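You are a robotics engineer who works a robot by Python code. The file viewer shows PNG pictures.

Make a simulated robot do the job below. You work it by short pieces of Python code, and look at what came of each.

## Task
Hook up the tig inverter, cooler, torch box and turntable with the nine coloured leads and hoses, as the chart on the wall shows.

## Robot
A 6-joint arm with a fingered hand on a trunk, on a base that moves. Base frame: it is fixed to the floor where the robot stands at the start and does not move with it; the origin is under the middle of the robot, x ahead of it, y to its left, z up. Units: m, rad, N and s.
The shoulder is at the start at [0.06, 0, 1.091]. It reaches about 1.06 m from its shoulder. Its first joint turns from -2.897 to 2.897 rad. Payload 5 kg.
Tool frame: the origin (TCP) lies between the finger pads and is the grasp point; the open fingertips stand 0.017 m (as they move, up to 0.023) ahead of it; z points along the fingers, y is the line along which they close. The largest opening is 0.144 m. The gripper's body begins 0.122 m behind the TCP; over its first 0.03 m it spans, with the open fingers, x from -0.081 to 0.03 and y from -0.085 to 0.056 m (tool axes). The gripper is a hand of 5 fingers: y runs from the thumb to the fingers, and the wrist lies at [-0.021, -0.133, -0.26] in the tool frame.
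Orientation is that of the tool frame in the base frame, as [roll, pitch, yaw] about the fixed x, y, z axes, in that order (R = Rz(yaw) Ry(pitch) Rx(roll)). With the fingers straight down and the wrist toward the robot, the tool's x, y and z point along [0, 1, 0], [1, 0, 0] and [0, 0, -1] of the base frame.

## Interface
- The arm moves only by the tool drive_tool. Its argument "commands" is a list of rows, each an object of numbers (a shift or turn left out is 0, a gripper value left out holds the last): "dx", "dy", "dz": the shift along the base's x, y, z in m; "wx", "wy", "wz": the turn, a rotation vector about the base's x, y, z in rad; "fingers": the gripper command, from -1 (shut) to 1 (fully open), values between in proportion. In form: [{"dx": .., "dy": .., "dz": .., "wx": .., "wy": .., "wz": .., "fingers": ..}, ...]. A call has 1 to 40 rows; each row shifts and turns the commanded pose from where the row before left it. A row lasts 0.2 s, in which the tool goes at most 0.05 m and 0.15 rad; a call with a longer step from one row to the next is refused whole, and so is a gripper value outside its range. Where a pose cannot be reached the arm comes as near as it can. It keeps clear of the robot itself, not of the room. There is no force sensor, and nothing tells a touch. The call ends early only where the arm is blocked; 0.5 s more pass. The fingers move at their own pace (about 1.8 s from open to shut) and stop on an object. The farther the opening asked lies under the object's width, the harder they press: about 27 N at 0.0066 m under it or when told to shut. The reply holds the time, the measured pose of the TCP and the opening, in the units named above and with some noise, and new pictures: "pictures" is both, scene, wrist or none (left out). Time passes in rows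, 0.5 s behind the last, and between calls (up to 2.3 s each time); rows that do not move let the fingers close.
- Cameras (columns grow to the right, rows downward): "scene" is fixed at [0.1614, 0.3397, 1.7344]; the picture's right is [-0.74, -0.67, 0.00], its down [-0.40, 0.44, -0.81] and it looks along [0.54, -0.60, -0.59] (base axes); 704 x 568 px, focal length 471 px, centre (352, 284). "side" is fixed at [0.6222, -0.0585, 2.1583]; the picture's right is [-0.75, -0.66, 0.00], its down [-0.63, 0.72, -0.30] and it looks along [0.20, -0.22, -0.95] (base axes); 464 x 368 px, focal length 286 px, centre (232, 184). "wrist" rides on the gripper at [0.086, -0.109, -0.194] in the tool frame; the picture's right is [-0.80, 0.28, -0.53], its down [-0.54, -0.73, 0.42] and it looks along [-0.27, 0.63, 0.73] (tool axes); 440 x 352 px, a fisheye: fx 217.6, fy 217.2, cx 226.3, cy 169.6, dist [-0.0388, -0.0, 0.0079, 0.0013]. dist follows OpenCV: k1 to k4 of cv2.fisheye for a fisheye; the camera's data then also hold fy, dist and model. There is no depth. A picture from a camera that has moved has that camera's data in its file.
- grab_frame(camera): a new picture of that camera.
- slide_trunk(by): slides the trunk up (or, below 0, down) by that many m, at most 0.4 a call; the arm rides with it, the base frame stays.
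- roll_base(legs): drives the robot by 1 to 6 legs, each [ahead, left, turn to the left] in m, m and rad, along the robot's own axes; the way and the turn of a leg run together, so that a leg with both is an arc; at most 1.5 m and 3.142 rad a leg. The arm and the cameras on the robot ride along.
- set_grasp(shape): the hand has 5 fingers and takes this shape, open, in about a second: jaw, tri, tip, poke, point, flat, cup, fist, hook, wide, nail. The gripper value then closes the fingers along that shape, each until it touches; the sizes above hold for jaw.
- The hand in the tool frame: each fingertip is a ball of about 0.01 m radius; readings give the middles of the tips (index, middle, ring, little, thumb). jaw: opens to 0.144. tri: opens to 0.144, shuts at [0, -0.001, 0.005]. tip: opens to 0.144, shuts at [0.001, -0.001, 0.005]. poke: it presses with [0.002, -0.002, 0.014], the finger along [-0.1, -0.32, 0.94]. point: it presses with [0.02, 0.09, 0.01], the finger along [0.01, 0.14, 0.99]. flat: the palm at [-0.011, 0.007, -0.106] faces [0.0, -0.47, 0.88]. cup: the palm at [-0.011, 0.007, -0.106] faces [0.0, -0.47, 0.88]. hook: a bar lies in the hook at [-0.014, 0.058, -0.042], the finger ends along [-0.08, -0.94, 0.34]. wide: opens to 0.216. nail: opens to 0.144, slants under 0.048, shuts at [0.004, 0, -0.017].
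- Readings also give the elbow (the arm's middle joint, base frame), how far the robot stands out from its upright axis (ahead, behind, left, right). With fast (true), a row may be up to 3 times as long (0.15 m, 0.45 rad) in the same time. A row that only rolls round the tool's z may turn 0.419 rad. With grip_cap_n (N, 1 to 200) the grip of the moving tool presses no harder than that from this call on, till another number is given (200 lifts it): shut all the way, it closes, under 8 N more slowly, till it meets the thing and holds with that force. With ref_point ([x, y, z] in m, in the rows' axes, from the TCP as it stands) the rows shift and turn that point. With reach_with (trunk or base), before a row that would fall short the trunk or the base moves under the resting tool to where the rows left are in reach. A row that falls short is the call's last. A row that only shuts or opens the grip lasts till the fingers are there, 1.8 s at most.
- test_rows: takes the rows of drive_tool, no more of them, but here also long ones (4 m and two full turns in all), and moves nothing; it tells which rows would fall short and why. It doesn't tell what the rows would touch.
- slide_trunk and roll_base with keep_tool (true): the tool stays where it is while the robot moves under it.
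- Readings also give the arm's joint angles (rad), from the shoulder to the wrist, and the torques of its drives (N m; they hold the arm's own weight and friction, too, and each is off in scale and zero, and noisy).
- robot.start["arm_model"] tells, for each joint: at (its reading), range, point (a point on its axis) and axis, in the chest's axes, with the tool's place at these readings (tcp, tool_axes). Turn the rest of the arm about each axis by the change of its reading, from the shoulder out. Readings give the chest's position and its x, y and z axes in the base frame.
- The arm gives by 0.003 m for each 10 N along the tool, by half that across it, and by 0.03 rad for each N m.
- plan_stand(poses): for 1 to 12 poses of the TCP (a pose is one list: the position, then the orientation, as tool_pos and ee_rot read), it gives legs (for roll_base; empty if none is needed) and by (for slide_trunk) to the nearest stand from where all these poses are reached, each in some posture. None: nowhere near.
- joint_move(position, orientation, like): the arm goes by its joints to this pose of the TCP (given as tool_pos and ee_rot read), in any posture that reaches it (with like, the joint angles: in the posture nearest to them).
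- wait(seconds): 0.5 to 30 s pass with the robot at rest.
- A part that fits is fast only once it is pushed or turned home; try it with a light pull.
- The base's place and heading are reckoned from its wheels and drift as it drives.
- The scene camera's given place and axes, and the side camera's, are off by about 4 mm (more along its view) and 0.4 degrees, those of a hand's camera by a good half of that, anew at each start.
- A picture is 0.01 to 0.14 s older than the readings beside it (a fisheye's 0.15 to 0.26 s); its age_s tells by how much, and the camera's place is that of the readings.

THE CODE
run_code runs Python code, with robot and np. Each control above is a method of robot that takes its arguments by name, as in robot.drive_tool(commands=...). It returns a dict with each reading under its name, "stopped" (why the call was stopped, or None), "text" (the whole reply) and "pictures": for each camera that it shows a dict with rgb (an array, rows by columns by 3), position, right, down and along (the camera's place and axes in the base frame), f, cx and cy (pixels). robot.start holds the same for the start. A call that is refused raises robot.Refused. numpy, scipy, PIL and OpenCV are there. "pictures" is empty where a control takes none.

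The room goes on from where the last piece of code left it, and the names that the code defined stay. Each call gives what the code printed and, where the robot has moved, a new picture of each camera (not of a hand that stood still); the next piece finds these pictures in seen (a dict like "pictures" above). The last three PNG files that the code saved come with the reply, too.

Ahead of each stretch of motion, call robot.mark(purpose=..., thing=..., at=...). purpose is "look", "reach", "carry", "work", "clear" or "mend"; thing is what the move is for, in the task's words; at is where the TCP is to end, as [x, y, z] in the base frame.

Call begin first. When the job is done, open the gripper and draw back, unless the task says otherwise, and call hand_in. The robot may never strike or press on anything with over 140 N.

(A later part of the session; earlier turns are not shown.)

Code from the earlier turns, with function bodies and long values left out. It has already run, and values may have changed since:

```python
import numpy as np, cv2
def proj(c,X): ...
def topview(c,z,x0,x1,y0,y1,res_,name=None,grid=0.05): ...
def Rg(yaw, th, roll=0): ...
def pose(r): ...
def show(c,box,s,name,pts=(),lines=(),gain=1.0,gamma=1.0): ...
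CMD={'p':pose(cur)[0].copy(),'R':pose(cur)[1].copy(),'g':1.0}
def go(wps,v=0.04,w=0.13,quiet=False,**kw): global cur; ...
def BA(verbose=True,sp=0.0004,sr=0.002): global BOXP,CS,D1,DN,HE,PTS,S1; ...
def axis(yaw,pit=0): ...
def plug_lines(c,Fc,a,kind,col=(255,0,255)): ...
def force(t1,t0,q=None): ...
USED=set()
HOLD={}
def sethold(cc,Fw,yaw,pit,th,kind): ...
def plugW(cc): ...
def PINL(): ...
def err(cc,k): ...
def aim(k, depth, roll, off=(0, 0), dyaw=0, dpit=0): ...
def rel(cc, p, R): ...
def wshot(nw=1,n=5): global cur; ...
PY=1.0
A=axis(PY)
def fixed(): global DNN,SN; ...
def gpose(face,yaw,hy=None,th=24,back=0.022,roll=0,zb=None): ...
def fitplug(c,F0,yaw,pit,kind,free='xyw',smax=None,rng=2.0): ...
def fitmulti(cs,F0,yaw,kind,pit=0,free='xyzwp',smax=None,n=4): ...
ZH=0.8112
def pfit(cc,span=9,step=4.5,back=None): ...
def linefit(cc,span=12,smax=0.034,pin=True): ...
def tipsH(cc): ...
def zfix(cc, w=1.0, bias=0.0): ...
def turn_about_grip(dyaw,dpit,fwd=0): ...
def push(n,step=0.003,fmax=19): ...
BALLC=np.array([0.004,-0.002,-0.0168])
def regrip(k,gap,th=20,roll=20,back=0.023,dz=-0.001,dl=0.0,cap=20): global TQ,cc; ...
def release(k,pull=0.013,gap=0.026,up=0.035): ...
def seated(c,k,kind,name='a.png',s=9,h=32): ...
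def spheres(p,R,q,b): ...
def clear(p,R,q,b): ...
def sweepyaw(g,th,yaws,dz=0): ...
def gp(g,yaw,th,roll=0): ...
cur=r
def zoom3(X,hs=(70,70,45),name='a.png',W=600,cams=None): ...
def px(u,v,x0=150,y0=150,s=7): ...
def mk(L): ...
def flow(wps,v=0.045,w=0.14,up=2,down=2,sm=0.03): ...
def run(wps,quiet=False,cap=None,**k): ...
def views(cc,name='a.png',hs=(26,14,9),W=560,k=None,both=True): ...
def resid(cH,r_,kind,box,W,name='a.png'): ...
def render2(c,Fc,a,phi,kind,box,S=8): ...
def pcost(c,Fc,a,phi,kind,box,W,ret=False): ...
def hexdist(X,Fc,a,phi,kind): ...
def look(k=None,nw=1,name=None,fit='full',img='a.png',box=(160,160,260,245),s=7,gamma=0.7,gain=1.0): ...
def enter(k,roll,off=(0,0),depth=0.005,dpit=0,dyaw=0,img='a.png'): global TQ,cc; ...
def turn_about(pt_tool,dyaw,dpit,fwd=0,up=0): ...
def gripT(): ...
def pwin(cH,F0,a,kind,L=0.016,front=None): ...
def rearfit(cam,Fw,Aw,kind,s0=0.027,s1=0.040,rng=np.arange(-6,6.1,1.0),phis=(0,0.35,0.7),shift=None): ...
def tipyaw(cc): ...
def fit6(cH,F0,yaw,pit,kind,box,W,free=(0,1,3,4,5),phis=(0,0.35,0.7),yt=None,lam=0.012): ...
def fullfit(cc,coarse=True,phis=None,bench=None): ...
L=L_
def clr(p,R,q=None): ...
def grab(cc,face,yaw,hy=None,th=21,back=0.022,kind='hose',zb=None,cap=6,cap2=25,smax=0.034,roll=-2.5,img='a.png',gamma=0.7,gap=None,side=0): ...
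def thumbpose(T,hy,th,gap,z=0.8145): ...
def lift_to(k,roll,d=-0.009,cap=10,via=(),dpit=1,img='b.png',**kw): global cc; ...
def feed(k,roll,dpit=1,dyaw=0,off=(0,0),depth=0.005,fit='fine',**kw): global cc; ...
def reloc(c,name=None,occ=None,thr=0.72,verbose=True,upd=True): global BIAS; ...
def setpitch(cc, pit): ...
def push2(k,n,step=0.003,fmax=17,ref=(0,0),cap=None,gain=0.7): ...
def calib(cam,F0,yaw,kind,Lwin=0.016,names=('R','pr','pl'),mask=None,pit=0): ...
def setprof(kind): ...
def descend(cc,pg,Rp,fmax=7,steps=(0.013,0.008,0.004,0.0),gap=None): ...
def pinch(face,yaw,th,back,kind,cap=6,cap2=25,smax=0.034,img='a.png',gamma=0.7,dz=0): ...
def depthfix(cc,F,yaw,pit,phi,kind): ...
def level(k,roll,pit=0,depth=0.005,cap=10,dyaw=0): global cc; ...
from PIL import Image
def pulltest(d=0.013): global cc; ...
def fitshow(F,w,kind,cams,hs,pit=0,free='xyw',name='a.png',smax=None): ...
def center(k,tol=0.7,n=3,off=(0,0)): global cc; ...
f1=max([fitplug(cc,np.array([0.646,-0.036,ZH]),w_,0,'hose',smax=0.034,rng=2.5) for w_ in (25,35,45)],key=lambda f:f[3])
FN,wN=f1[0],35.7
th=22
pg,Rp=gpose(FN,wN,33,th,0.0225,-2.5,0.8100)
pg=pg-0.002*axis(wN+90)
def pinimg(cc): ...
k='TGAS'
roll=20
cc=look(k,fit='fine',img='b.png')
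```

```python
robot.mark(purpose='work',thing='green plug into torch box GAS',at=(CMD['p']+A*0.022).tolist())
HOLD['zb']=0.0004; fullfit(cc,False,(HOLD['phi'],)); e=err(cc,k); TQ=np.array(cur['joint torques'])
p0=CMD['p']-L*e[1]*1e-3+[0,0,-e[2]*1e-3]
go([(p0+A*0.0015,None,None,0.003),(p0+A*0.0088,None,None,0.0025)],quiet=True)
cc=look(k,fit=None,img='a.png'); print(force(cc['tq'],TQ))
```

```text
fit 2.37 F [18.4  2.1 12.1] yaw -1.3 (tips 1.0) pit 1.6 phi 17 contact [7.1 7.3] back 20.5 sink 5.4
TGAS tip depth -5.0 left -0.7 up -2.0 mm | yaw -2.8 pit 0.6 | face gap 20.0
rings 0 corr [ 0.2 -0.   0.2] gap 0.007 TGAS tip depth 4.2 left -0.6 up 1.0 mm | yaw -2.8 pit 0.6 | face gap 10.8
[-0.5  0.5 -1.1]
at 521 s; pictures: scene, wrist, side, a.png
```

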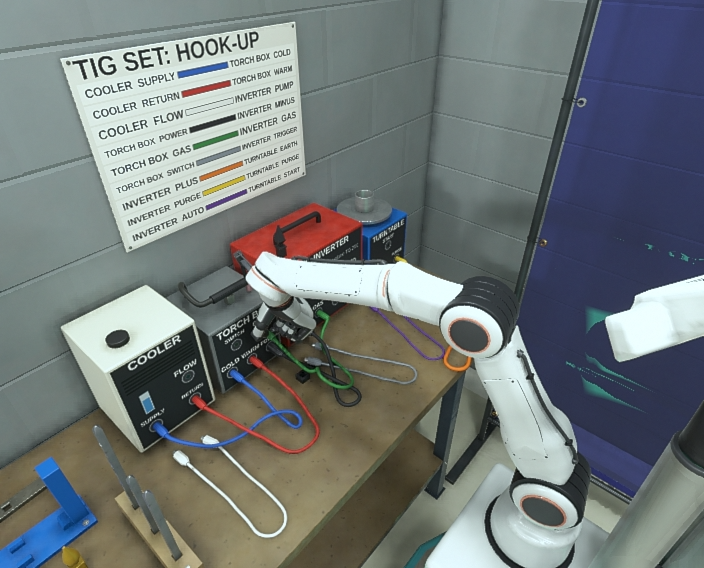

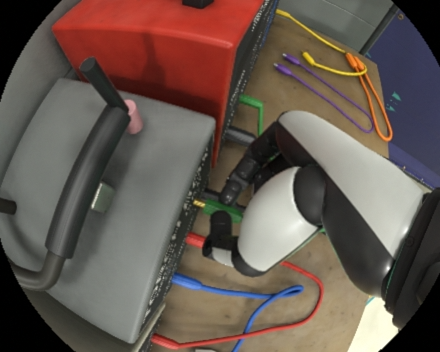

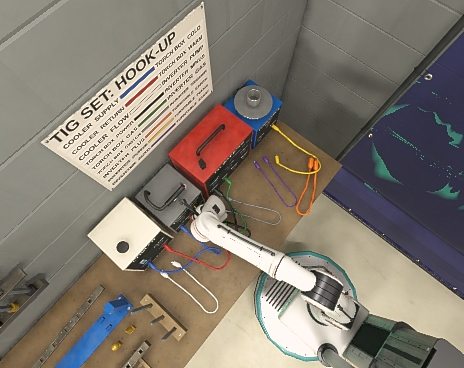

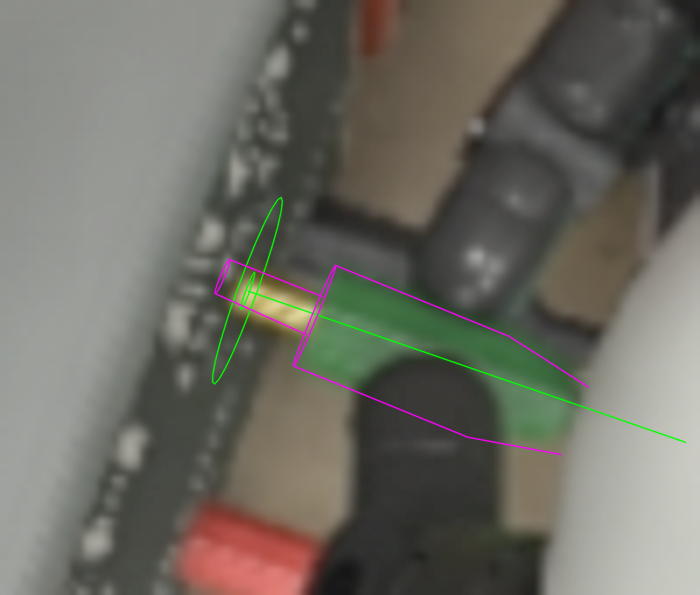

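```python
push2(k,2,step=0.003,cap=15,fmax=9,ref=(0.0003,-0.0003))
cc=look(k,fit=None); print(force(cc['tq'],TQ))
```

```text
[-2.9  0.3 -0.1] off [0.7 1.3] face gap 7.3 gap 0.0066
[-2.8  0.6 -0.6] off [-0.9  0.7] face gap 4.2 gap 0.0059
rings 0 corr [ 0.2 -0.   0.2] gap 0.0059 TGAS tip depth 9.7 left -2.4 up 1.2 mm | yaw -2.8 pit 0.7 | face gap 5.2
[-0.9  0.6 -1.6]
at 522 s; pictures: scene, wrist, side, a.png
```

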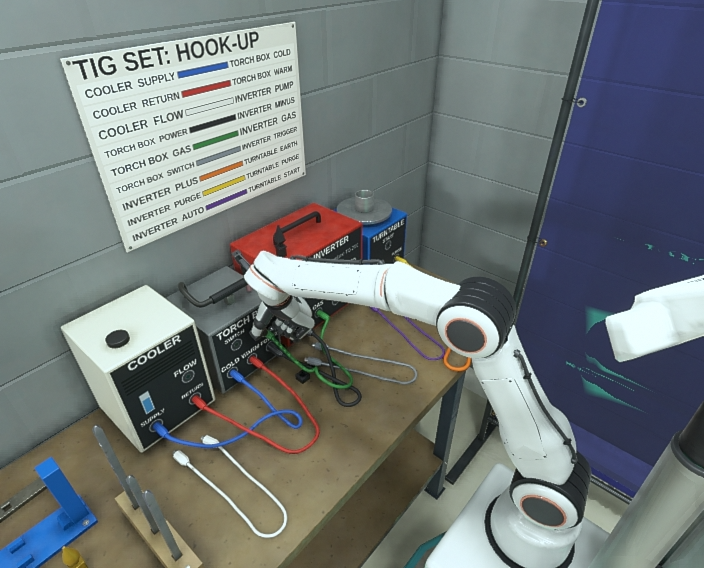

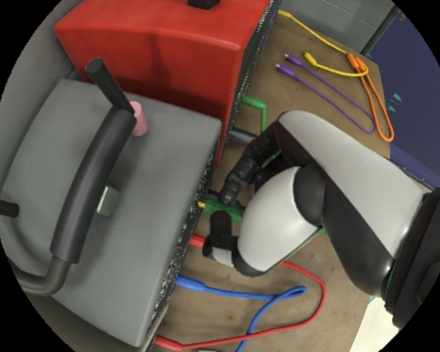

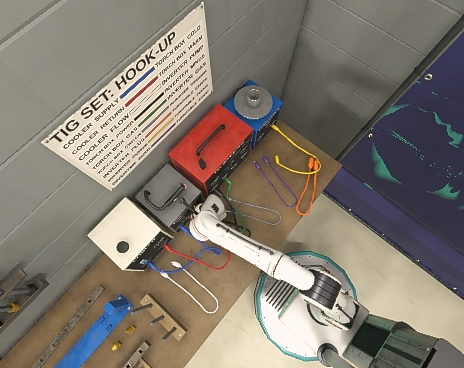

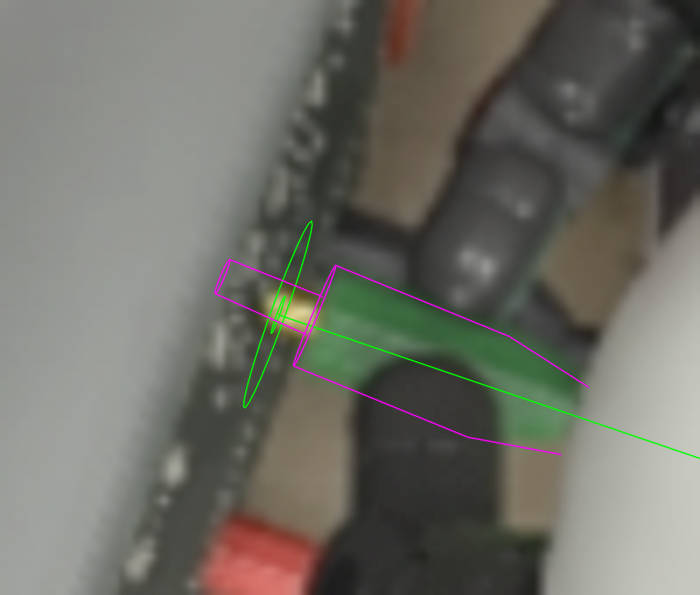

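```python
go([(None,None,0.017)],quiet=True)
cc=look(k,fit=None,img='b.png')
f=fitmulti([cc],PTS[k]-A*0.0055,PY,'hose',free='x',n=2); print(f[0]-PTS[k],f[3])
fg=-(f[0]-PTS[k])@A
if 0.002<fg<0.009:
    regrip(k,fg,th=21,roll=20,back=0.022,dz=-0.0005,cap=27)
    cc=reloc(wshot(0),verbose=False); sethold(cc,PTS[k]-A*fg,PY,0,21,'hose'); HOLD['back']=0.022
    cc=look(k,nw=0,fit=None); print(cc['tp']+cc['tips'][[0,4]]@cc['tR'].T-PTS[k])
```

```text
rings 0 corr [ 0.2 -0.   0.2] gap 0.0177 TGAS tip depth 10.6 left -1.9 up 0.8 mm | yaw -2.9 pit 0.6 | face gap 4.4
[-0.0058 -0.0001  0.    ] 3.853740058034768
regrip err [ 0.0008 -0.0021  0.0005]
rings 0 corr [ 0.2 -0.   0.2] gap 0.0095 TGAS tip depth 9.2 left -0.0 up 0.0 mm | yaw 0.0 pit -0.0 | face gap 5.8
[[-0.0278 -0.0157 -0.0076]
 [-0.0298  0.0121  0.0046]]
at 528 s; pictures: scene, wrist, side, b.png, a.png
```

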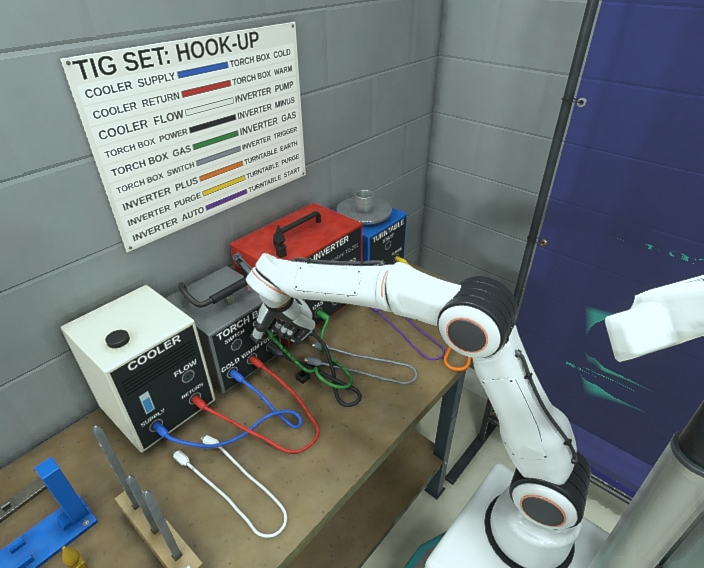

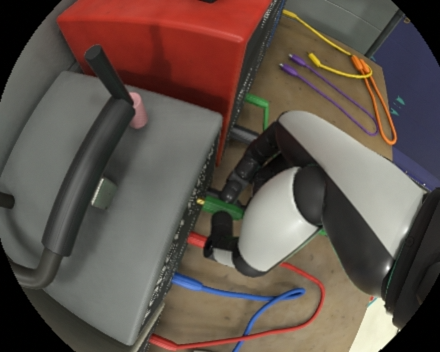

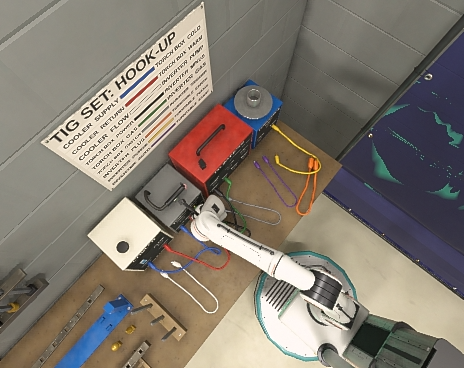

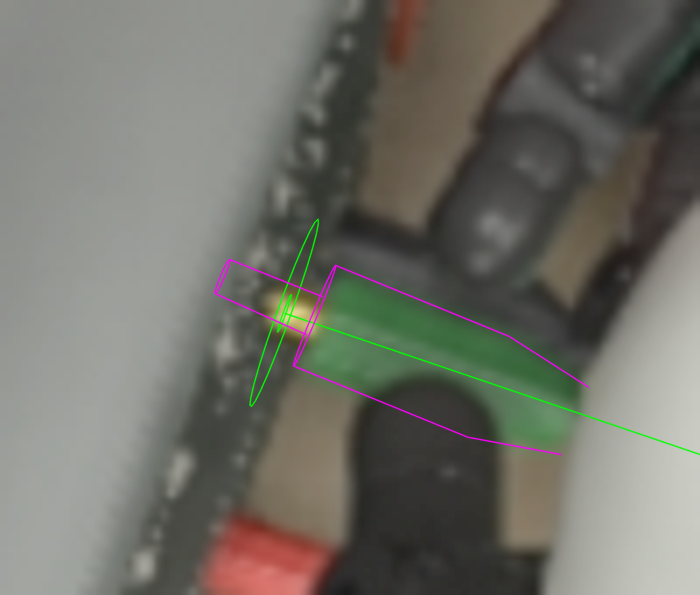

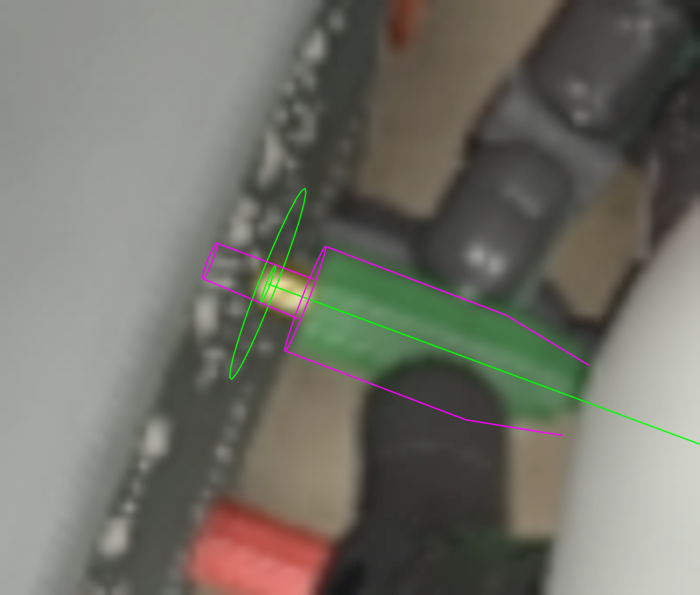

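```python
robot.mark(purpose='work',thing='green plug into torch box GAS',at=(CMD['p']+A*0.012).tolist())
push2(k,6,step=0.003,fmax=17)
cc=look(k,fit=None); print(force(cc['tq'],TQ))
```

```text
[-7.   0.  -0.2] off [-0.2 -0.1] face gap 6.0 gap 0.0095
[-11.5   0.9   0.4] off [0.3 0.8] face gap 3.8 gap 0.0095
[-16.1  -0.8   2.6] off [-0.5  0.5] face gap 2.3 gap 0.0097
[-21.4  -0.1   4.9] off [-0.9  1.7] face gap 1.2 gap 0.01
rings 0 corr [ 0.2 -0.   0.2] gap 0.01 TGAS tip depth 13.4 left -0.6 up 2.0 mm | yaw -0.3 pit 0.2 | face gap 1.6
[-20.4   0.2   5. ]
at 531 s; pictures: scene, wrist, side, a.png
```

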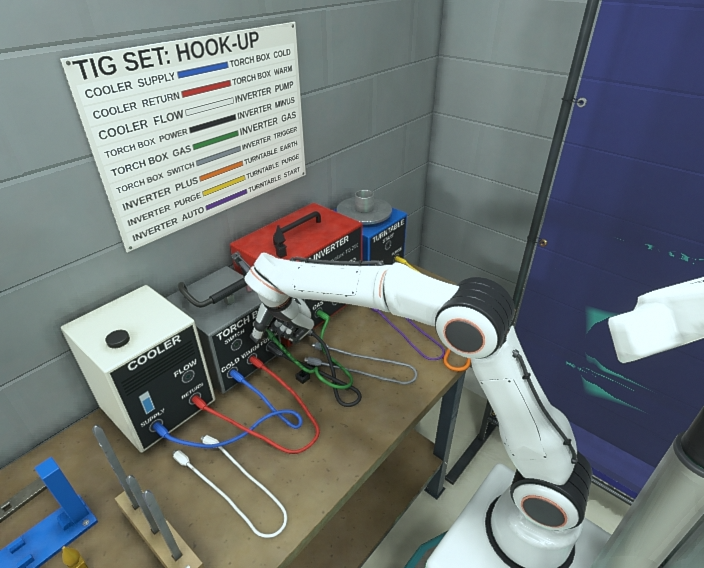

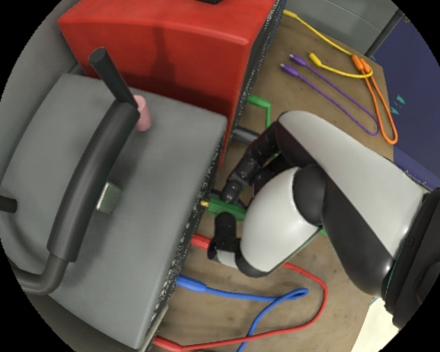

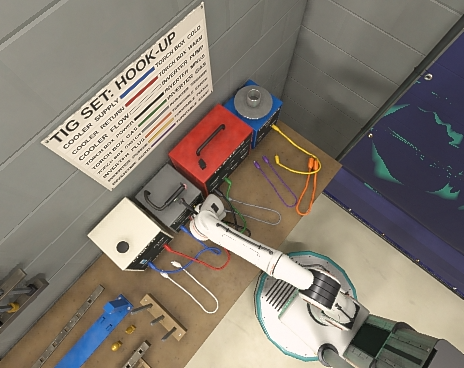

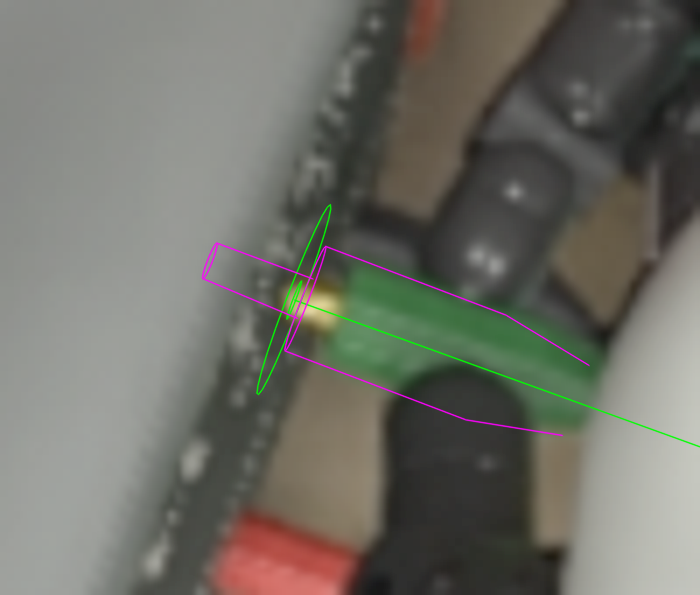

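```python
go([(CMD['p']+L*0.0028+[0,0,0.0008],None,None,0.002)],quiet=True); print(force(cur['joint torques'],TQ))
cc=look(k,fit=None); print(force(cc['tq'],TQ))
```

```text
[-20.7  -5.9   4.6]
rings 0 corr [ 0.2 -0.   0.2] gap 0.01 TGAS tip depth 15.3 left -0.4 up 2.0 mm | yaw -0.5 pit 0.3 | face gap -0.3
[-19.6  -6.    4.9]
at 532 s; pictures: scene, wrist, side, a.png
```

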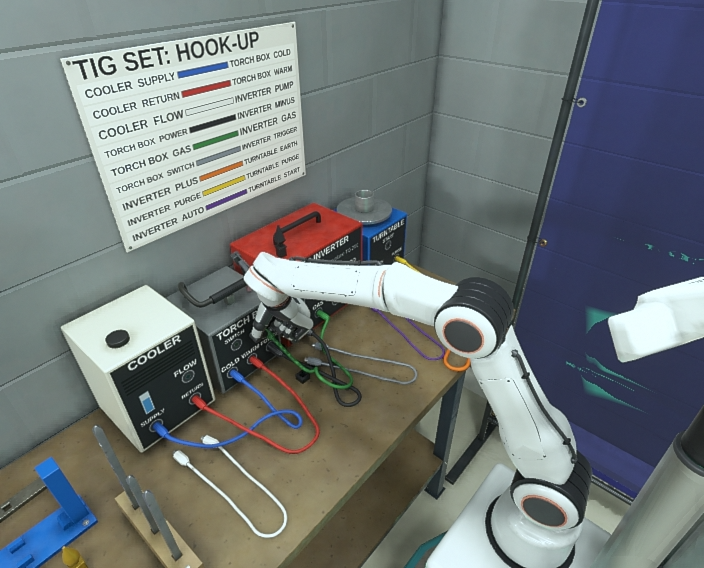

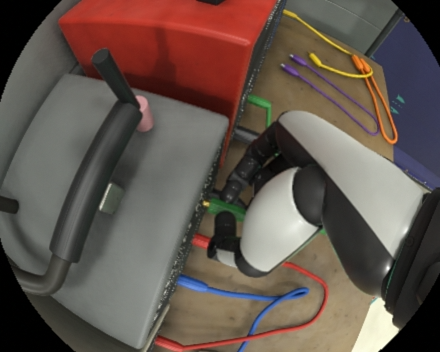

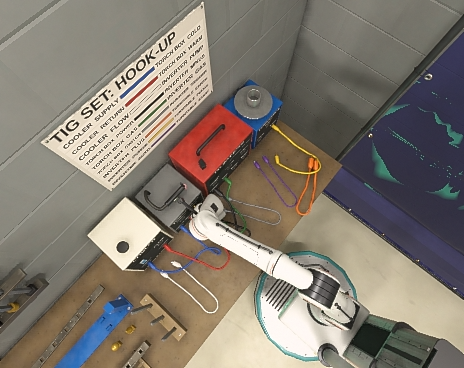

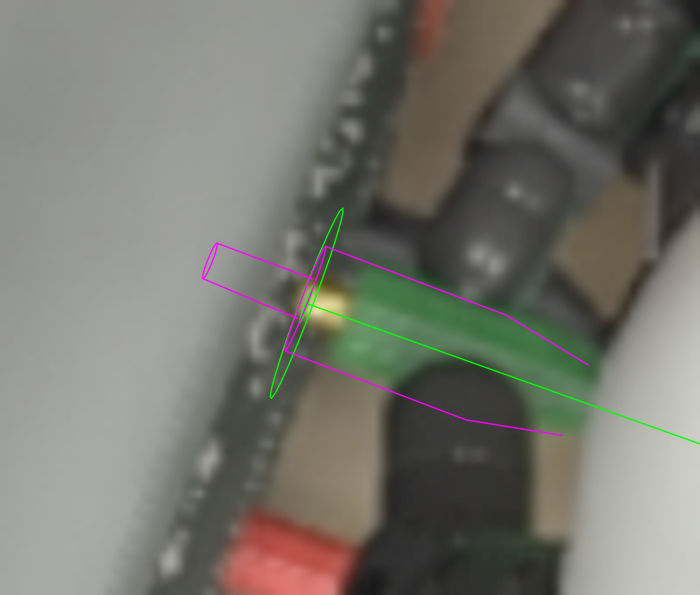

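```python
fixed(); ims=[]
for cam,h in zip((cc,SN,DNN),(30,16,10)):
    u=proj(cam,PTS[k]-A*0.025); ims.append(show(cam,(u[0]-h,u[1]-h,u[0]+h,u[1]+h),560/(2*h)+0.1,None,lines=plug_lines(cam,PTS[k]-A*0.005,A,'hose')+[([PTS[k],PTS[k]-A*0.07],(0,255,0))],gamma=0.75)[:560,:560])
Image.fromarray(np.hstack(ims)).save('a.png'); print(cc['tp']+cc['tips'][[0,4]]@cc['tR'].T-PTS[k], np.round((pose(cur)[0]-CMD['p'])*1e3,1))
```

```text
[[-0.0211 -0.0156 -0.0044]
 [-0.0277  0.0106  0.0062]] [-4.7 -0.1  1. ]
at 532 s; pictures: a.png
```

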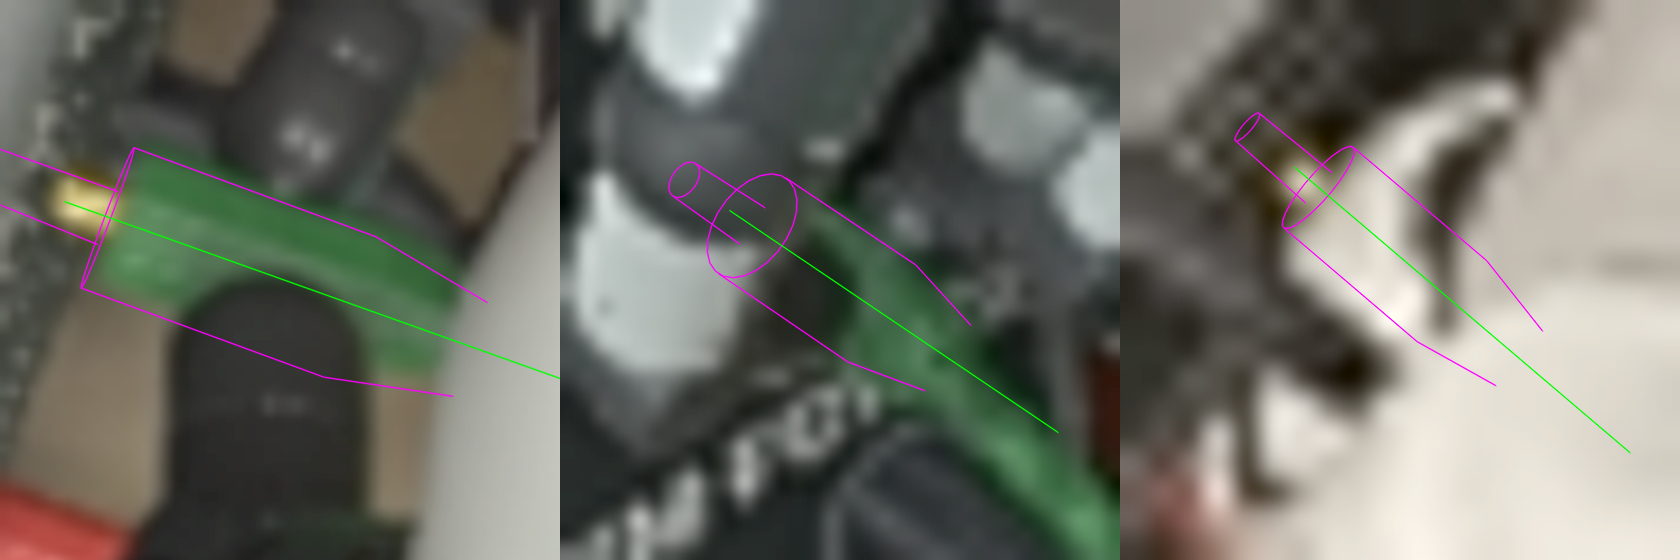

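```python
go([(CMD['p']+L*0.0005+[0,0,0.0032]-A*0.001,None,None,0.002)],quiet=True); print(force(cur['joint torques'],TQ))
cc=look(k,fit=None,img=None); print(force(cc['tq'],TQ))
def inview(k,fg,kind,name='a.png'):
    fixed(); ims=[]
    for cam,h in zip((cc,SN,DNN),(30,16,10)):
        u=proj(cam,PTS[k]-A*0.025); ims.append(show(cam,(u[0]-h,u[1]-h,u[0]+h,u[1]+h),560/(2*h)+0.1,None,lines=plug_lines(cam,PTS[k]-A*fg,A,kind)+[([PTS[k],PTS[k]-A*0.07],(0,255,0))],gamma=0.75)[:560,:560])
    Image.fromarray(np.hstack(ims)).save(name); print((cc['tp']+cc['tips'][[0,4]]@cc['tR'].T-PTS[k]).round(4).tolist(), np.round((pose(cur)[0]-CMD['p'])*1e3,1))
inview(k,0.0,'hose')
```

```text
[-12.1  -5.2  -0.4]
rings 0 corr [ 0.2 -0.   0.2] gap 0.0091 TGAS tip depth 16.4 left 1.5 up 4.0 mm | yaw -0.4 pit 0.0 | face gap -1.4
[-11.9  -5.5  -0.6]
[[-0.0204, -0.0135, -0.0031], [-0.0252, 0.0135, 0.0088]] [-2.3  2.  -0.4]
at 533 s; pictures: scene, wrist, side, a.png
```

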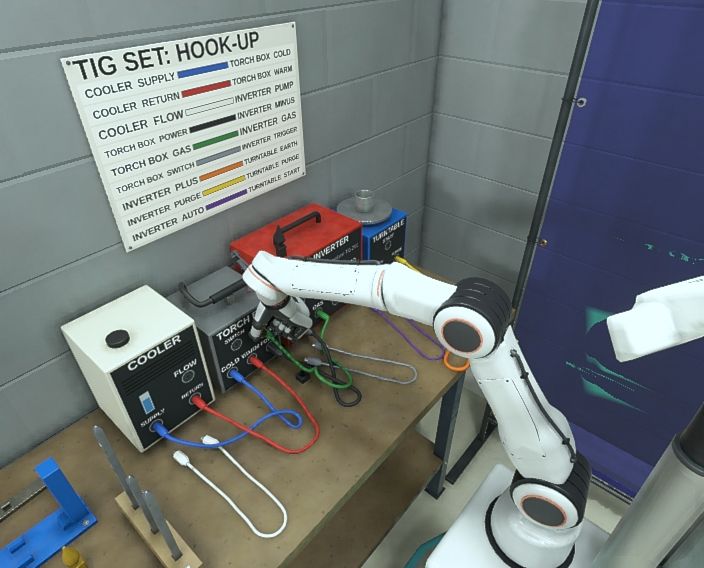

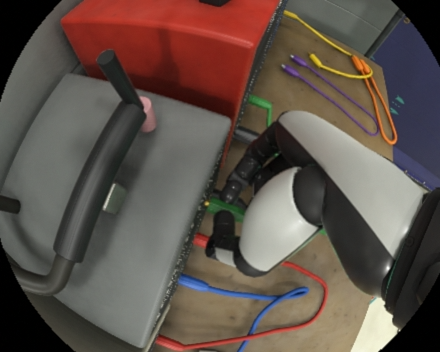

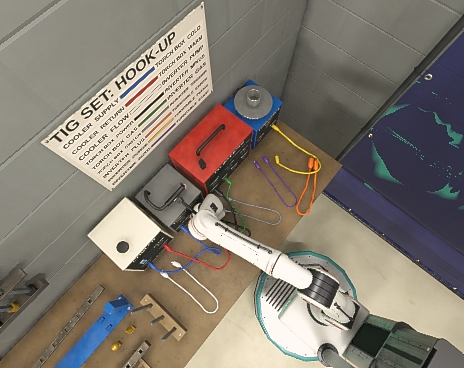

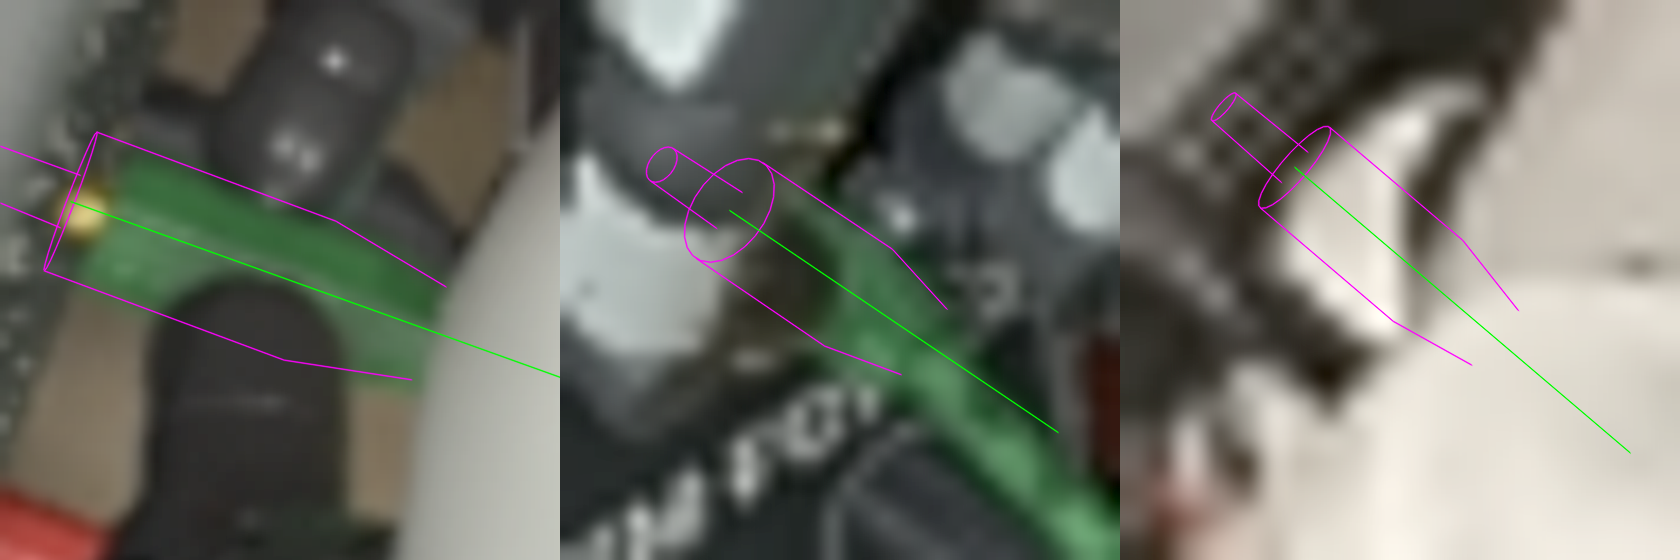

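```python
push2(k,3,step=0.003,fmax=19,ref=(0.0008,0.0038))
cc=look(k,fit=None,img=None); print(force(cc['tq'],TQ)); inview(k,0.0,'hose')
```

```text
[-11.2  -5.2   0.6] off [ 1.  -0.4] face gap -5.1 gap 0.009
[-13.9  -6.   -0.1] off [ 0.1 -0.3] face gap -6.7 gap 0.009
[-18.4  -7.4   2.5] off [-0.4  0.7] face gap -7.5 gap 0.0091
rings 0 corr [ 0.2 -0.   0.2] gap 0.0091 TGAS tip depth 22.6 left 0.1 up 4.6 mm | yaw -0.5 pit 0.1 | face gap -7.6
[-16.3  -6.4   1.5]
[[-0.0142, -0.0147, -0.0026], [-0.0199, 0.0111, 0.008]] [-5.5  0.8  1. ]
at 535 s; pictures: scene, wrist, side, a.png
```

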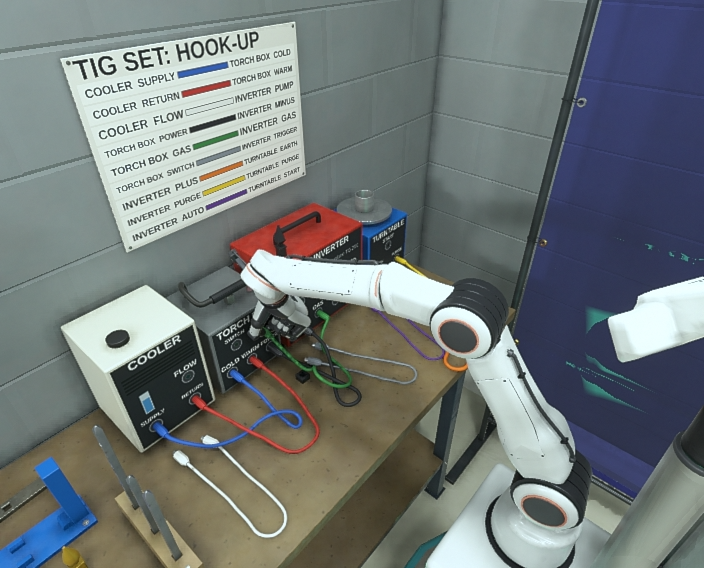

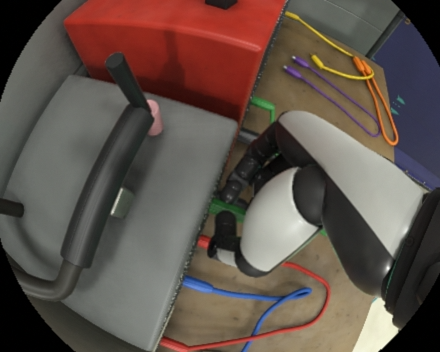

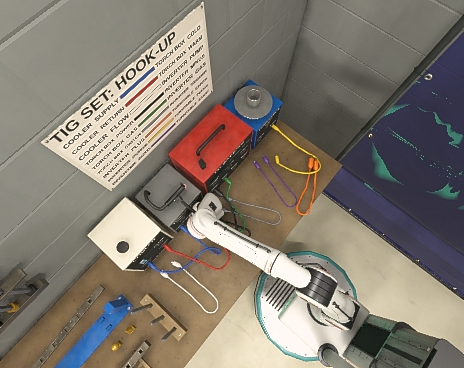

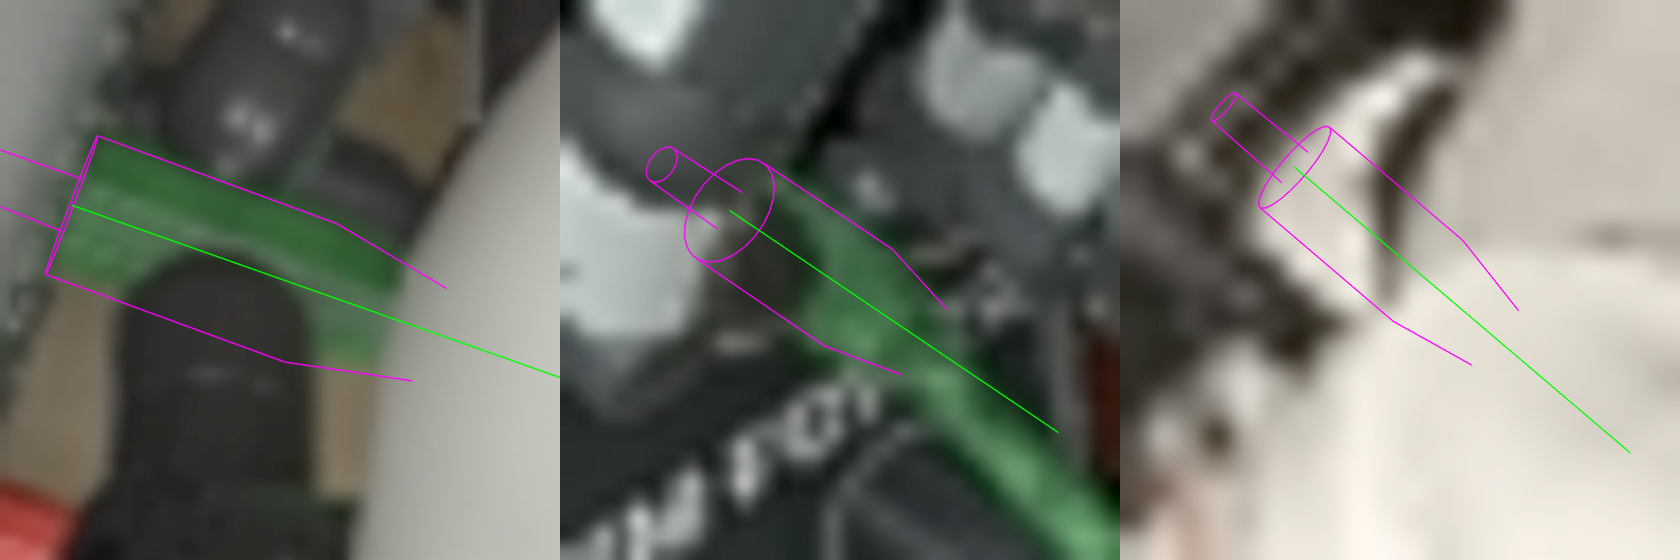

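```python
go([(CMD['p']-L*0.003,None,None,0.0045)],quiet=True)
pulltest(0.014)
f=fitshow([0.835,-0.645,ZH],-45,'hose',[SN,DNN,cc],(25,16,20),name='c.png'); FY,wY=f[0],f[1]
topview(DNN,ZH,0.5,0.98,-0.85,-0.1,0.0006,'a.png')
q0=np.array(cur['joint angles'])
for hy in (wY,wY+8): print(hy,[(th_,)+clr(*gpose(FY,wY,hy,th_,0.022,-2.5,0.8105))[2:] for th_ in (20,22,24)])
for roll_ in (0,10,20,25,30):
    print('IPURGE roll',roll_,[(th_,)+clr(PTS['IPURGE']-A*0.016-Rg(PY,th_,roll_)@BALLC,Rg(PY,th_,roll_))[2:] for th_ in (18,22,26,30)])
```

```text
pull [10.1 -0.7  0.4] moved -5.8
rings 0 corr [ 0.2 -0.   0.2] gap 0.0077 TGAS tip depth 17.4 left 0.7 up 4.6 mm | yaw 0.1 pit -0.0 | face gap -2.4
(array([ 0.834 , -0.6404,  0.8112]), np.float64(-42.713743300062575), 0.0, np.float64(5.0831354572503225))
-42.713743300062575 [(20, 'cam-inv', 12), (22, 'cam-inv', 18), (24, 'cam-inv', 23)]
-34.713743300062575 [(20, 'cam-inv', 24), (22, 'cam-inv', 30), (24, 'cam-inv', 36)]
IPURGE roll 0 [(18, 'cam-inv', -19), (22, 'cam-inv', -13), (26, 'cam-inv', 2), (30, 'cam-inv', 16)]
IPURGE roll 10 [(18, 'cam-inv', -9), (22, 'cam-inv', -6), (26, 'cam-inv', 5), (30, 'cam-inv', 17)]
IPURGE roll 20 [(18, 'cam-inv', 1), (22, 'cam-inv', 3), (26, 'cam-inv', 11), (30, 'cam-inv', 21)]
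IPURGE roll 25 [(18, 'cam-inv', 4), (22, 'cam-inv', 5), (26, 'cam-inv', 12), (30, 'cam-inv', 23)]
IPURGE roll 30 [(18, 'cam-inv', 4), (22, 'cam-inv', 6), (26, 'cam-inv', 13), (30, 'cam-inv', 23)]
at 537 s; pictures: scene, wrist, side, b.png, c.png, a.png
```

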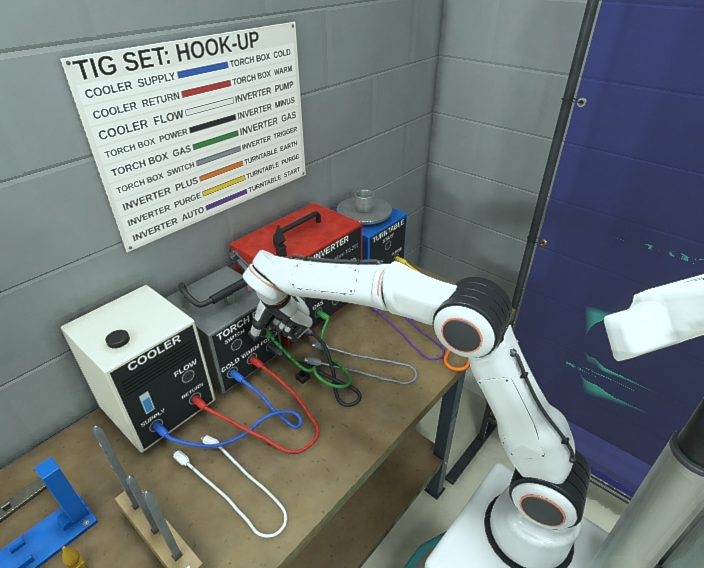

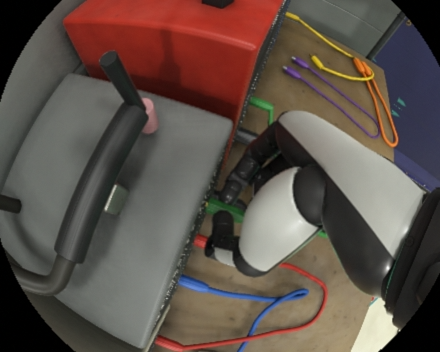

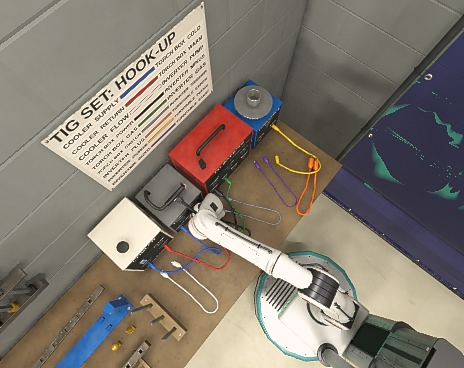

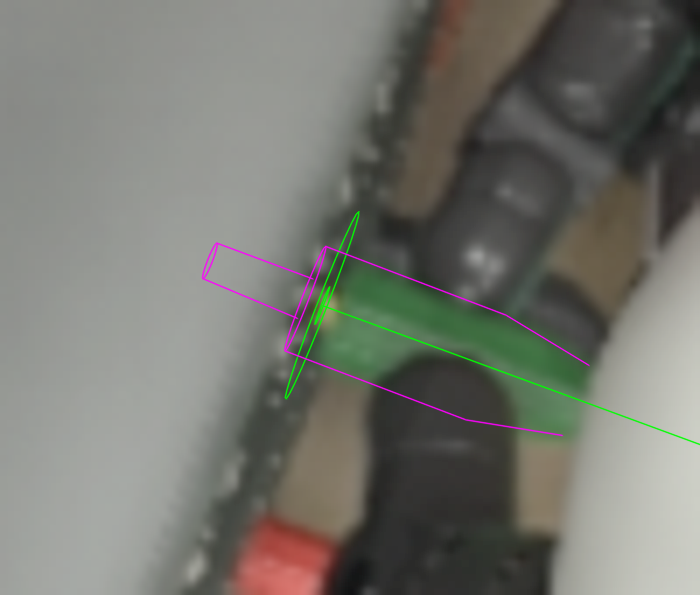

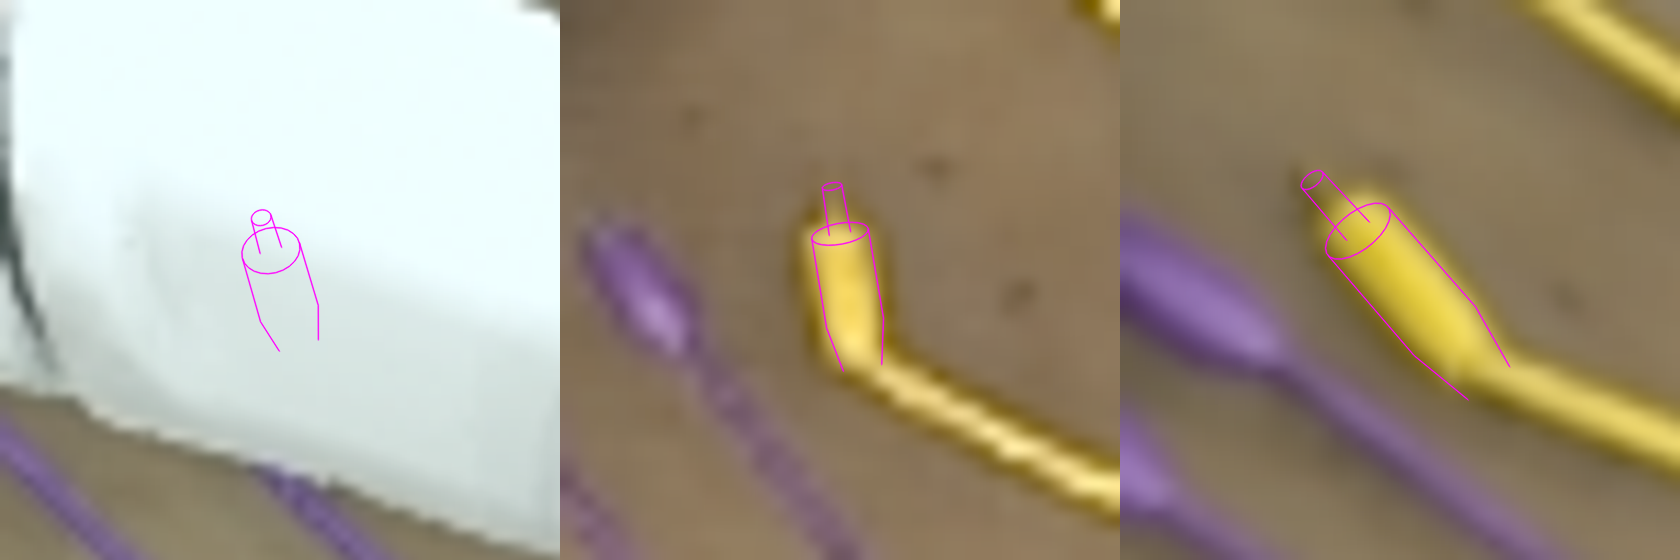

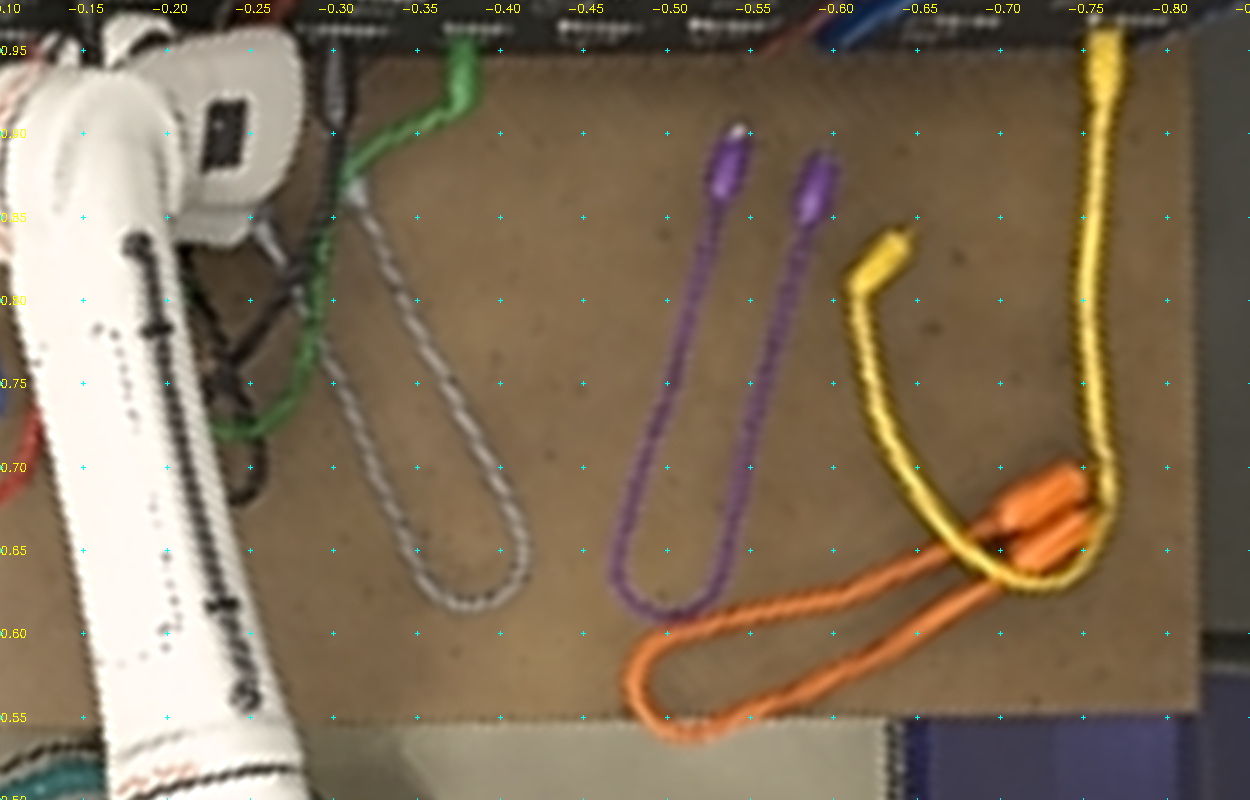

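```python
go([(CMD['p']+A*0.0115,None,None,0.005)],quiet=True); print(force(cur['joint torques'],TQ))
cc=look(k,fit=None,img=None); inview(k,0.0,'hose')
```

```text
[-13.   -0.2   1.9]
rings 0 corr [ 0.2 -0.   0.2] gap 0.0082 TGAS tip depth 21.9 left -0.5 up 5.1 mm | yaw -0.3 pit 0.1 | face gap -6.9
[[-0.0148, -0.0155, -0.0021], [-0.0203, 0.012, 0.0081]] [-3.9  3.   1.5]
at 539 s; pictures: scene, wrist, side, a.png
```

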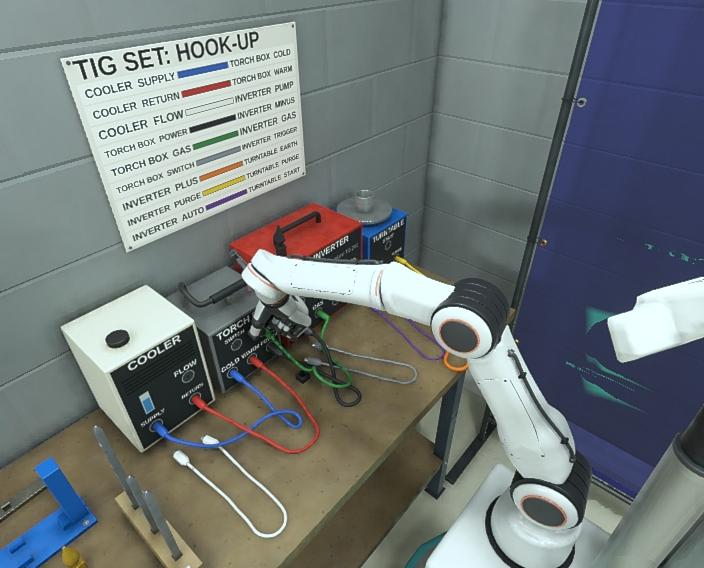

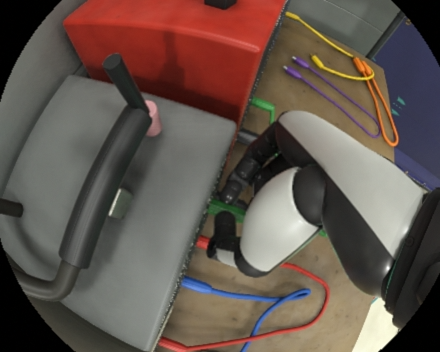

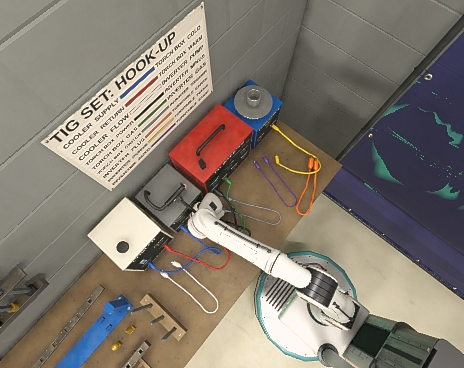

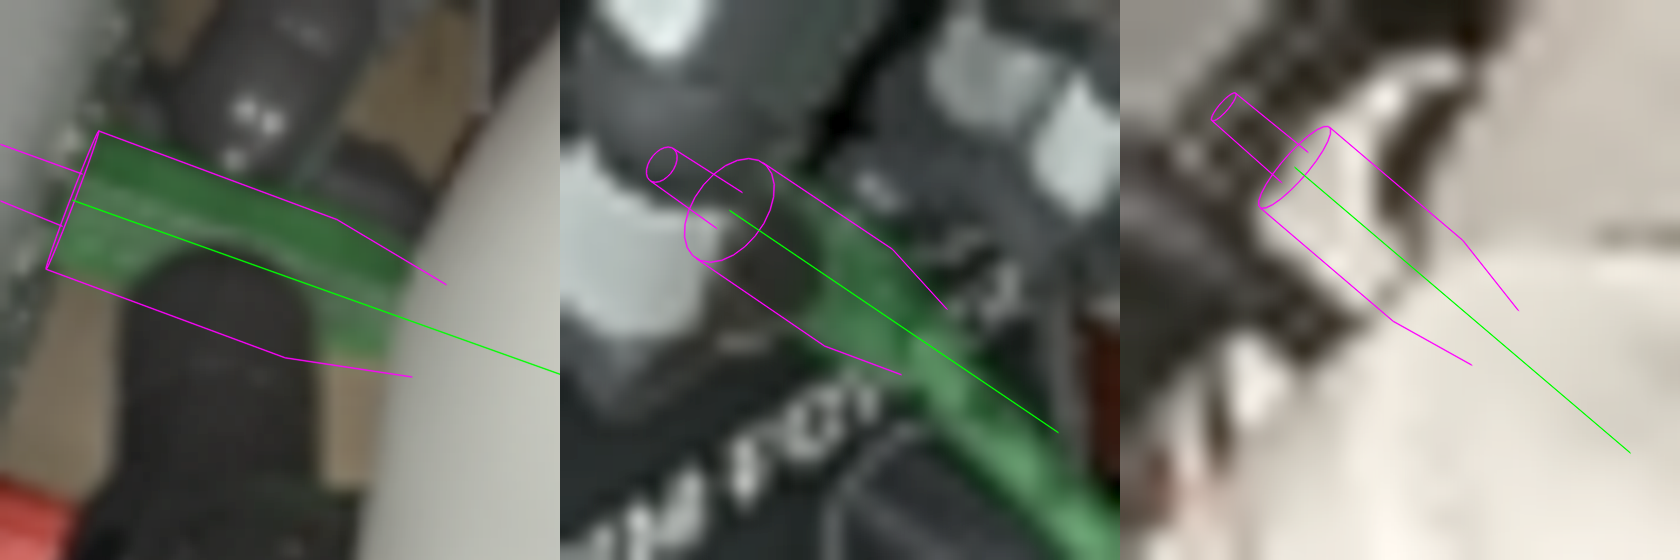

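```python
USED.add('TGAS')
robot.mark(purpose='clear',thing='green plug in torch box GAS',at=(CMD['p']-CMD['R'][:,2]*0.035).tolist())
go([(CMD['p']-A*0.006,None,None,0.006),(None,None,0.025)],quiet=True)
go([(CMD['p']-CMD['R'][:,2]*0.035-A*0.008,None,None,0.02)],quiet=True)
th=23; hy=wY+2
pg,Rp=gpose(FY,wY,hy,th,0.022,-2.5,0.8105)
robot.mark(purpose='reach',thing='free plug of the yellow hose',at=pg.tolist())
run([gp([0.85,-0.25,1.0],-3,22,14)+(0.026,),gp([0.80,-0.52,0.93],-30,23,2)+(None,),(pg+[0,0,0.035],Rp,None,0.035)])
cc=reloc(wshot(),verbose=True); f1=fitplug(cc,FY,wY,0,'hose'); print(f1)
u=proj(cc,FY-axis(wY)*0.02); show(cc,(u[0]-50,u[1]-50,u[0]+50,u[1]+50),7,'a.png',lines=plug_lines(cc,f1[0],axis(f1[1]),'hose'),gamma=0.8); fixed()
u=proj(SN,np.array([0.86,-0.2,0.88])); show(SN,(u[0]-75,u[1]-65,u[0]+95,u[1]+65),6,'b.png',lines=plug_lines(SN,PTS['TGAS'],A,'hose'),gamma=0.75);
```

```text
rows 15 ikerr 0.0000 jump 0.08 marg 0.91 qend [ 0.34  0.66  1.39 -1.26  1.4   2.06] clear {'cam-inv': 23}
t545.2 tcp [ 0.8203 -0.6238  0.8269] err mm [-0.1  4.8 -1.6] rot [ 0.1 -0.  -0.1] gap 0.0266 q [ 0.33  0.66  1.39 -1.26  1.41  2.06]
reloc [ 0.1  0.4  0.3 -0.2 -0.1  0.6] EARTH:0.91(-0.1,-0.1) START:0.93(0.0,0.1)
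(array([ 0.8366, -0.6419,  0.8112]), np.float64(-43.07313886293041), 0.0, np.float64(4.82301667901854))
at 546 s; pictures: scene, wrist, side, a.png, b.png
```

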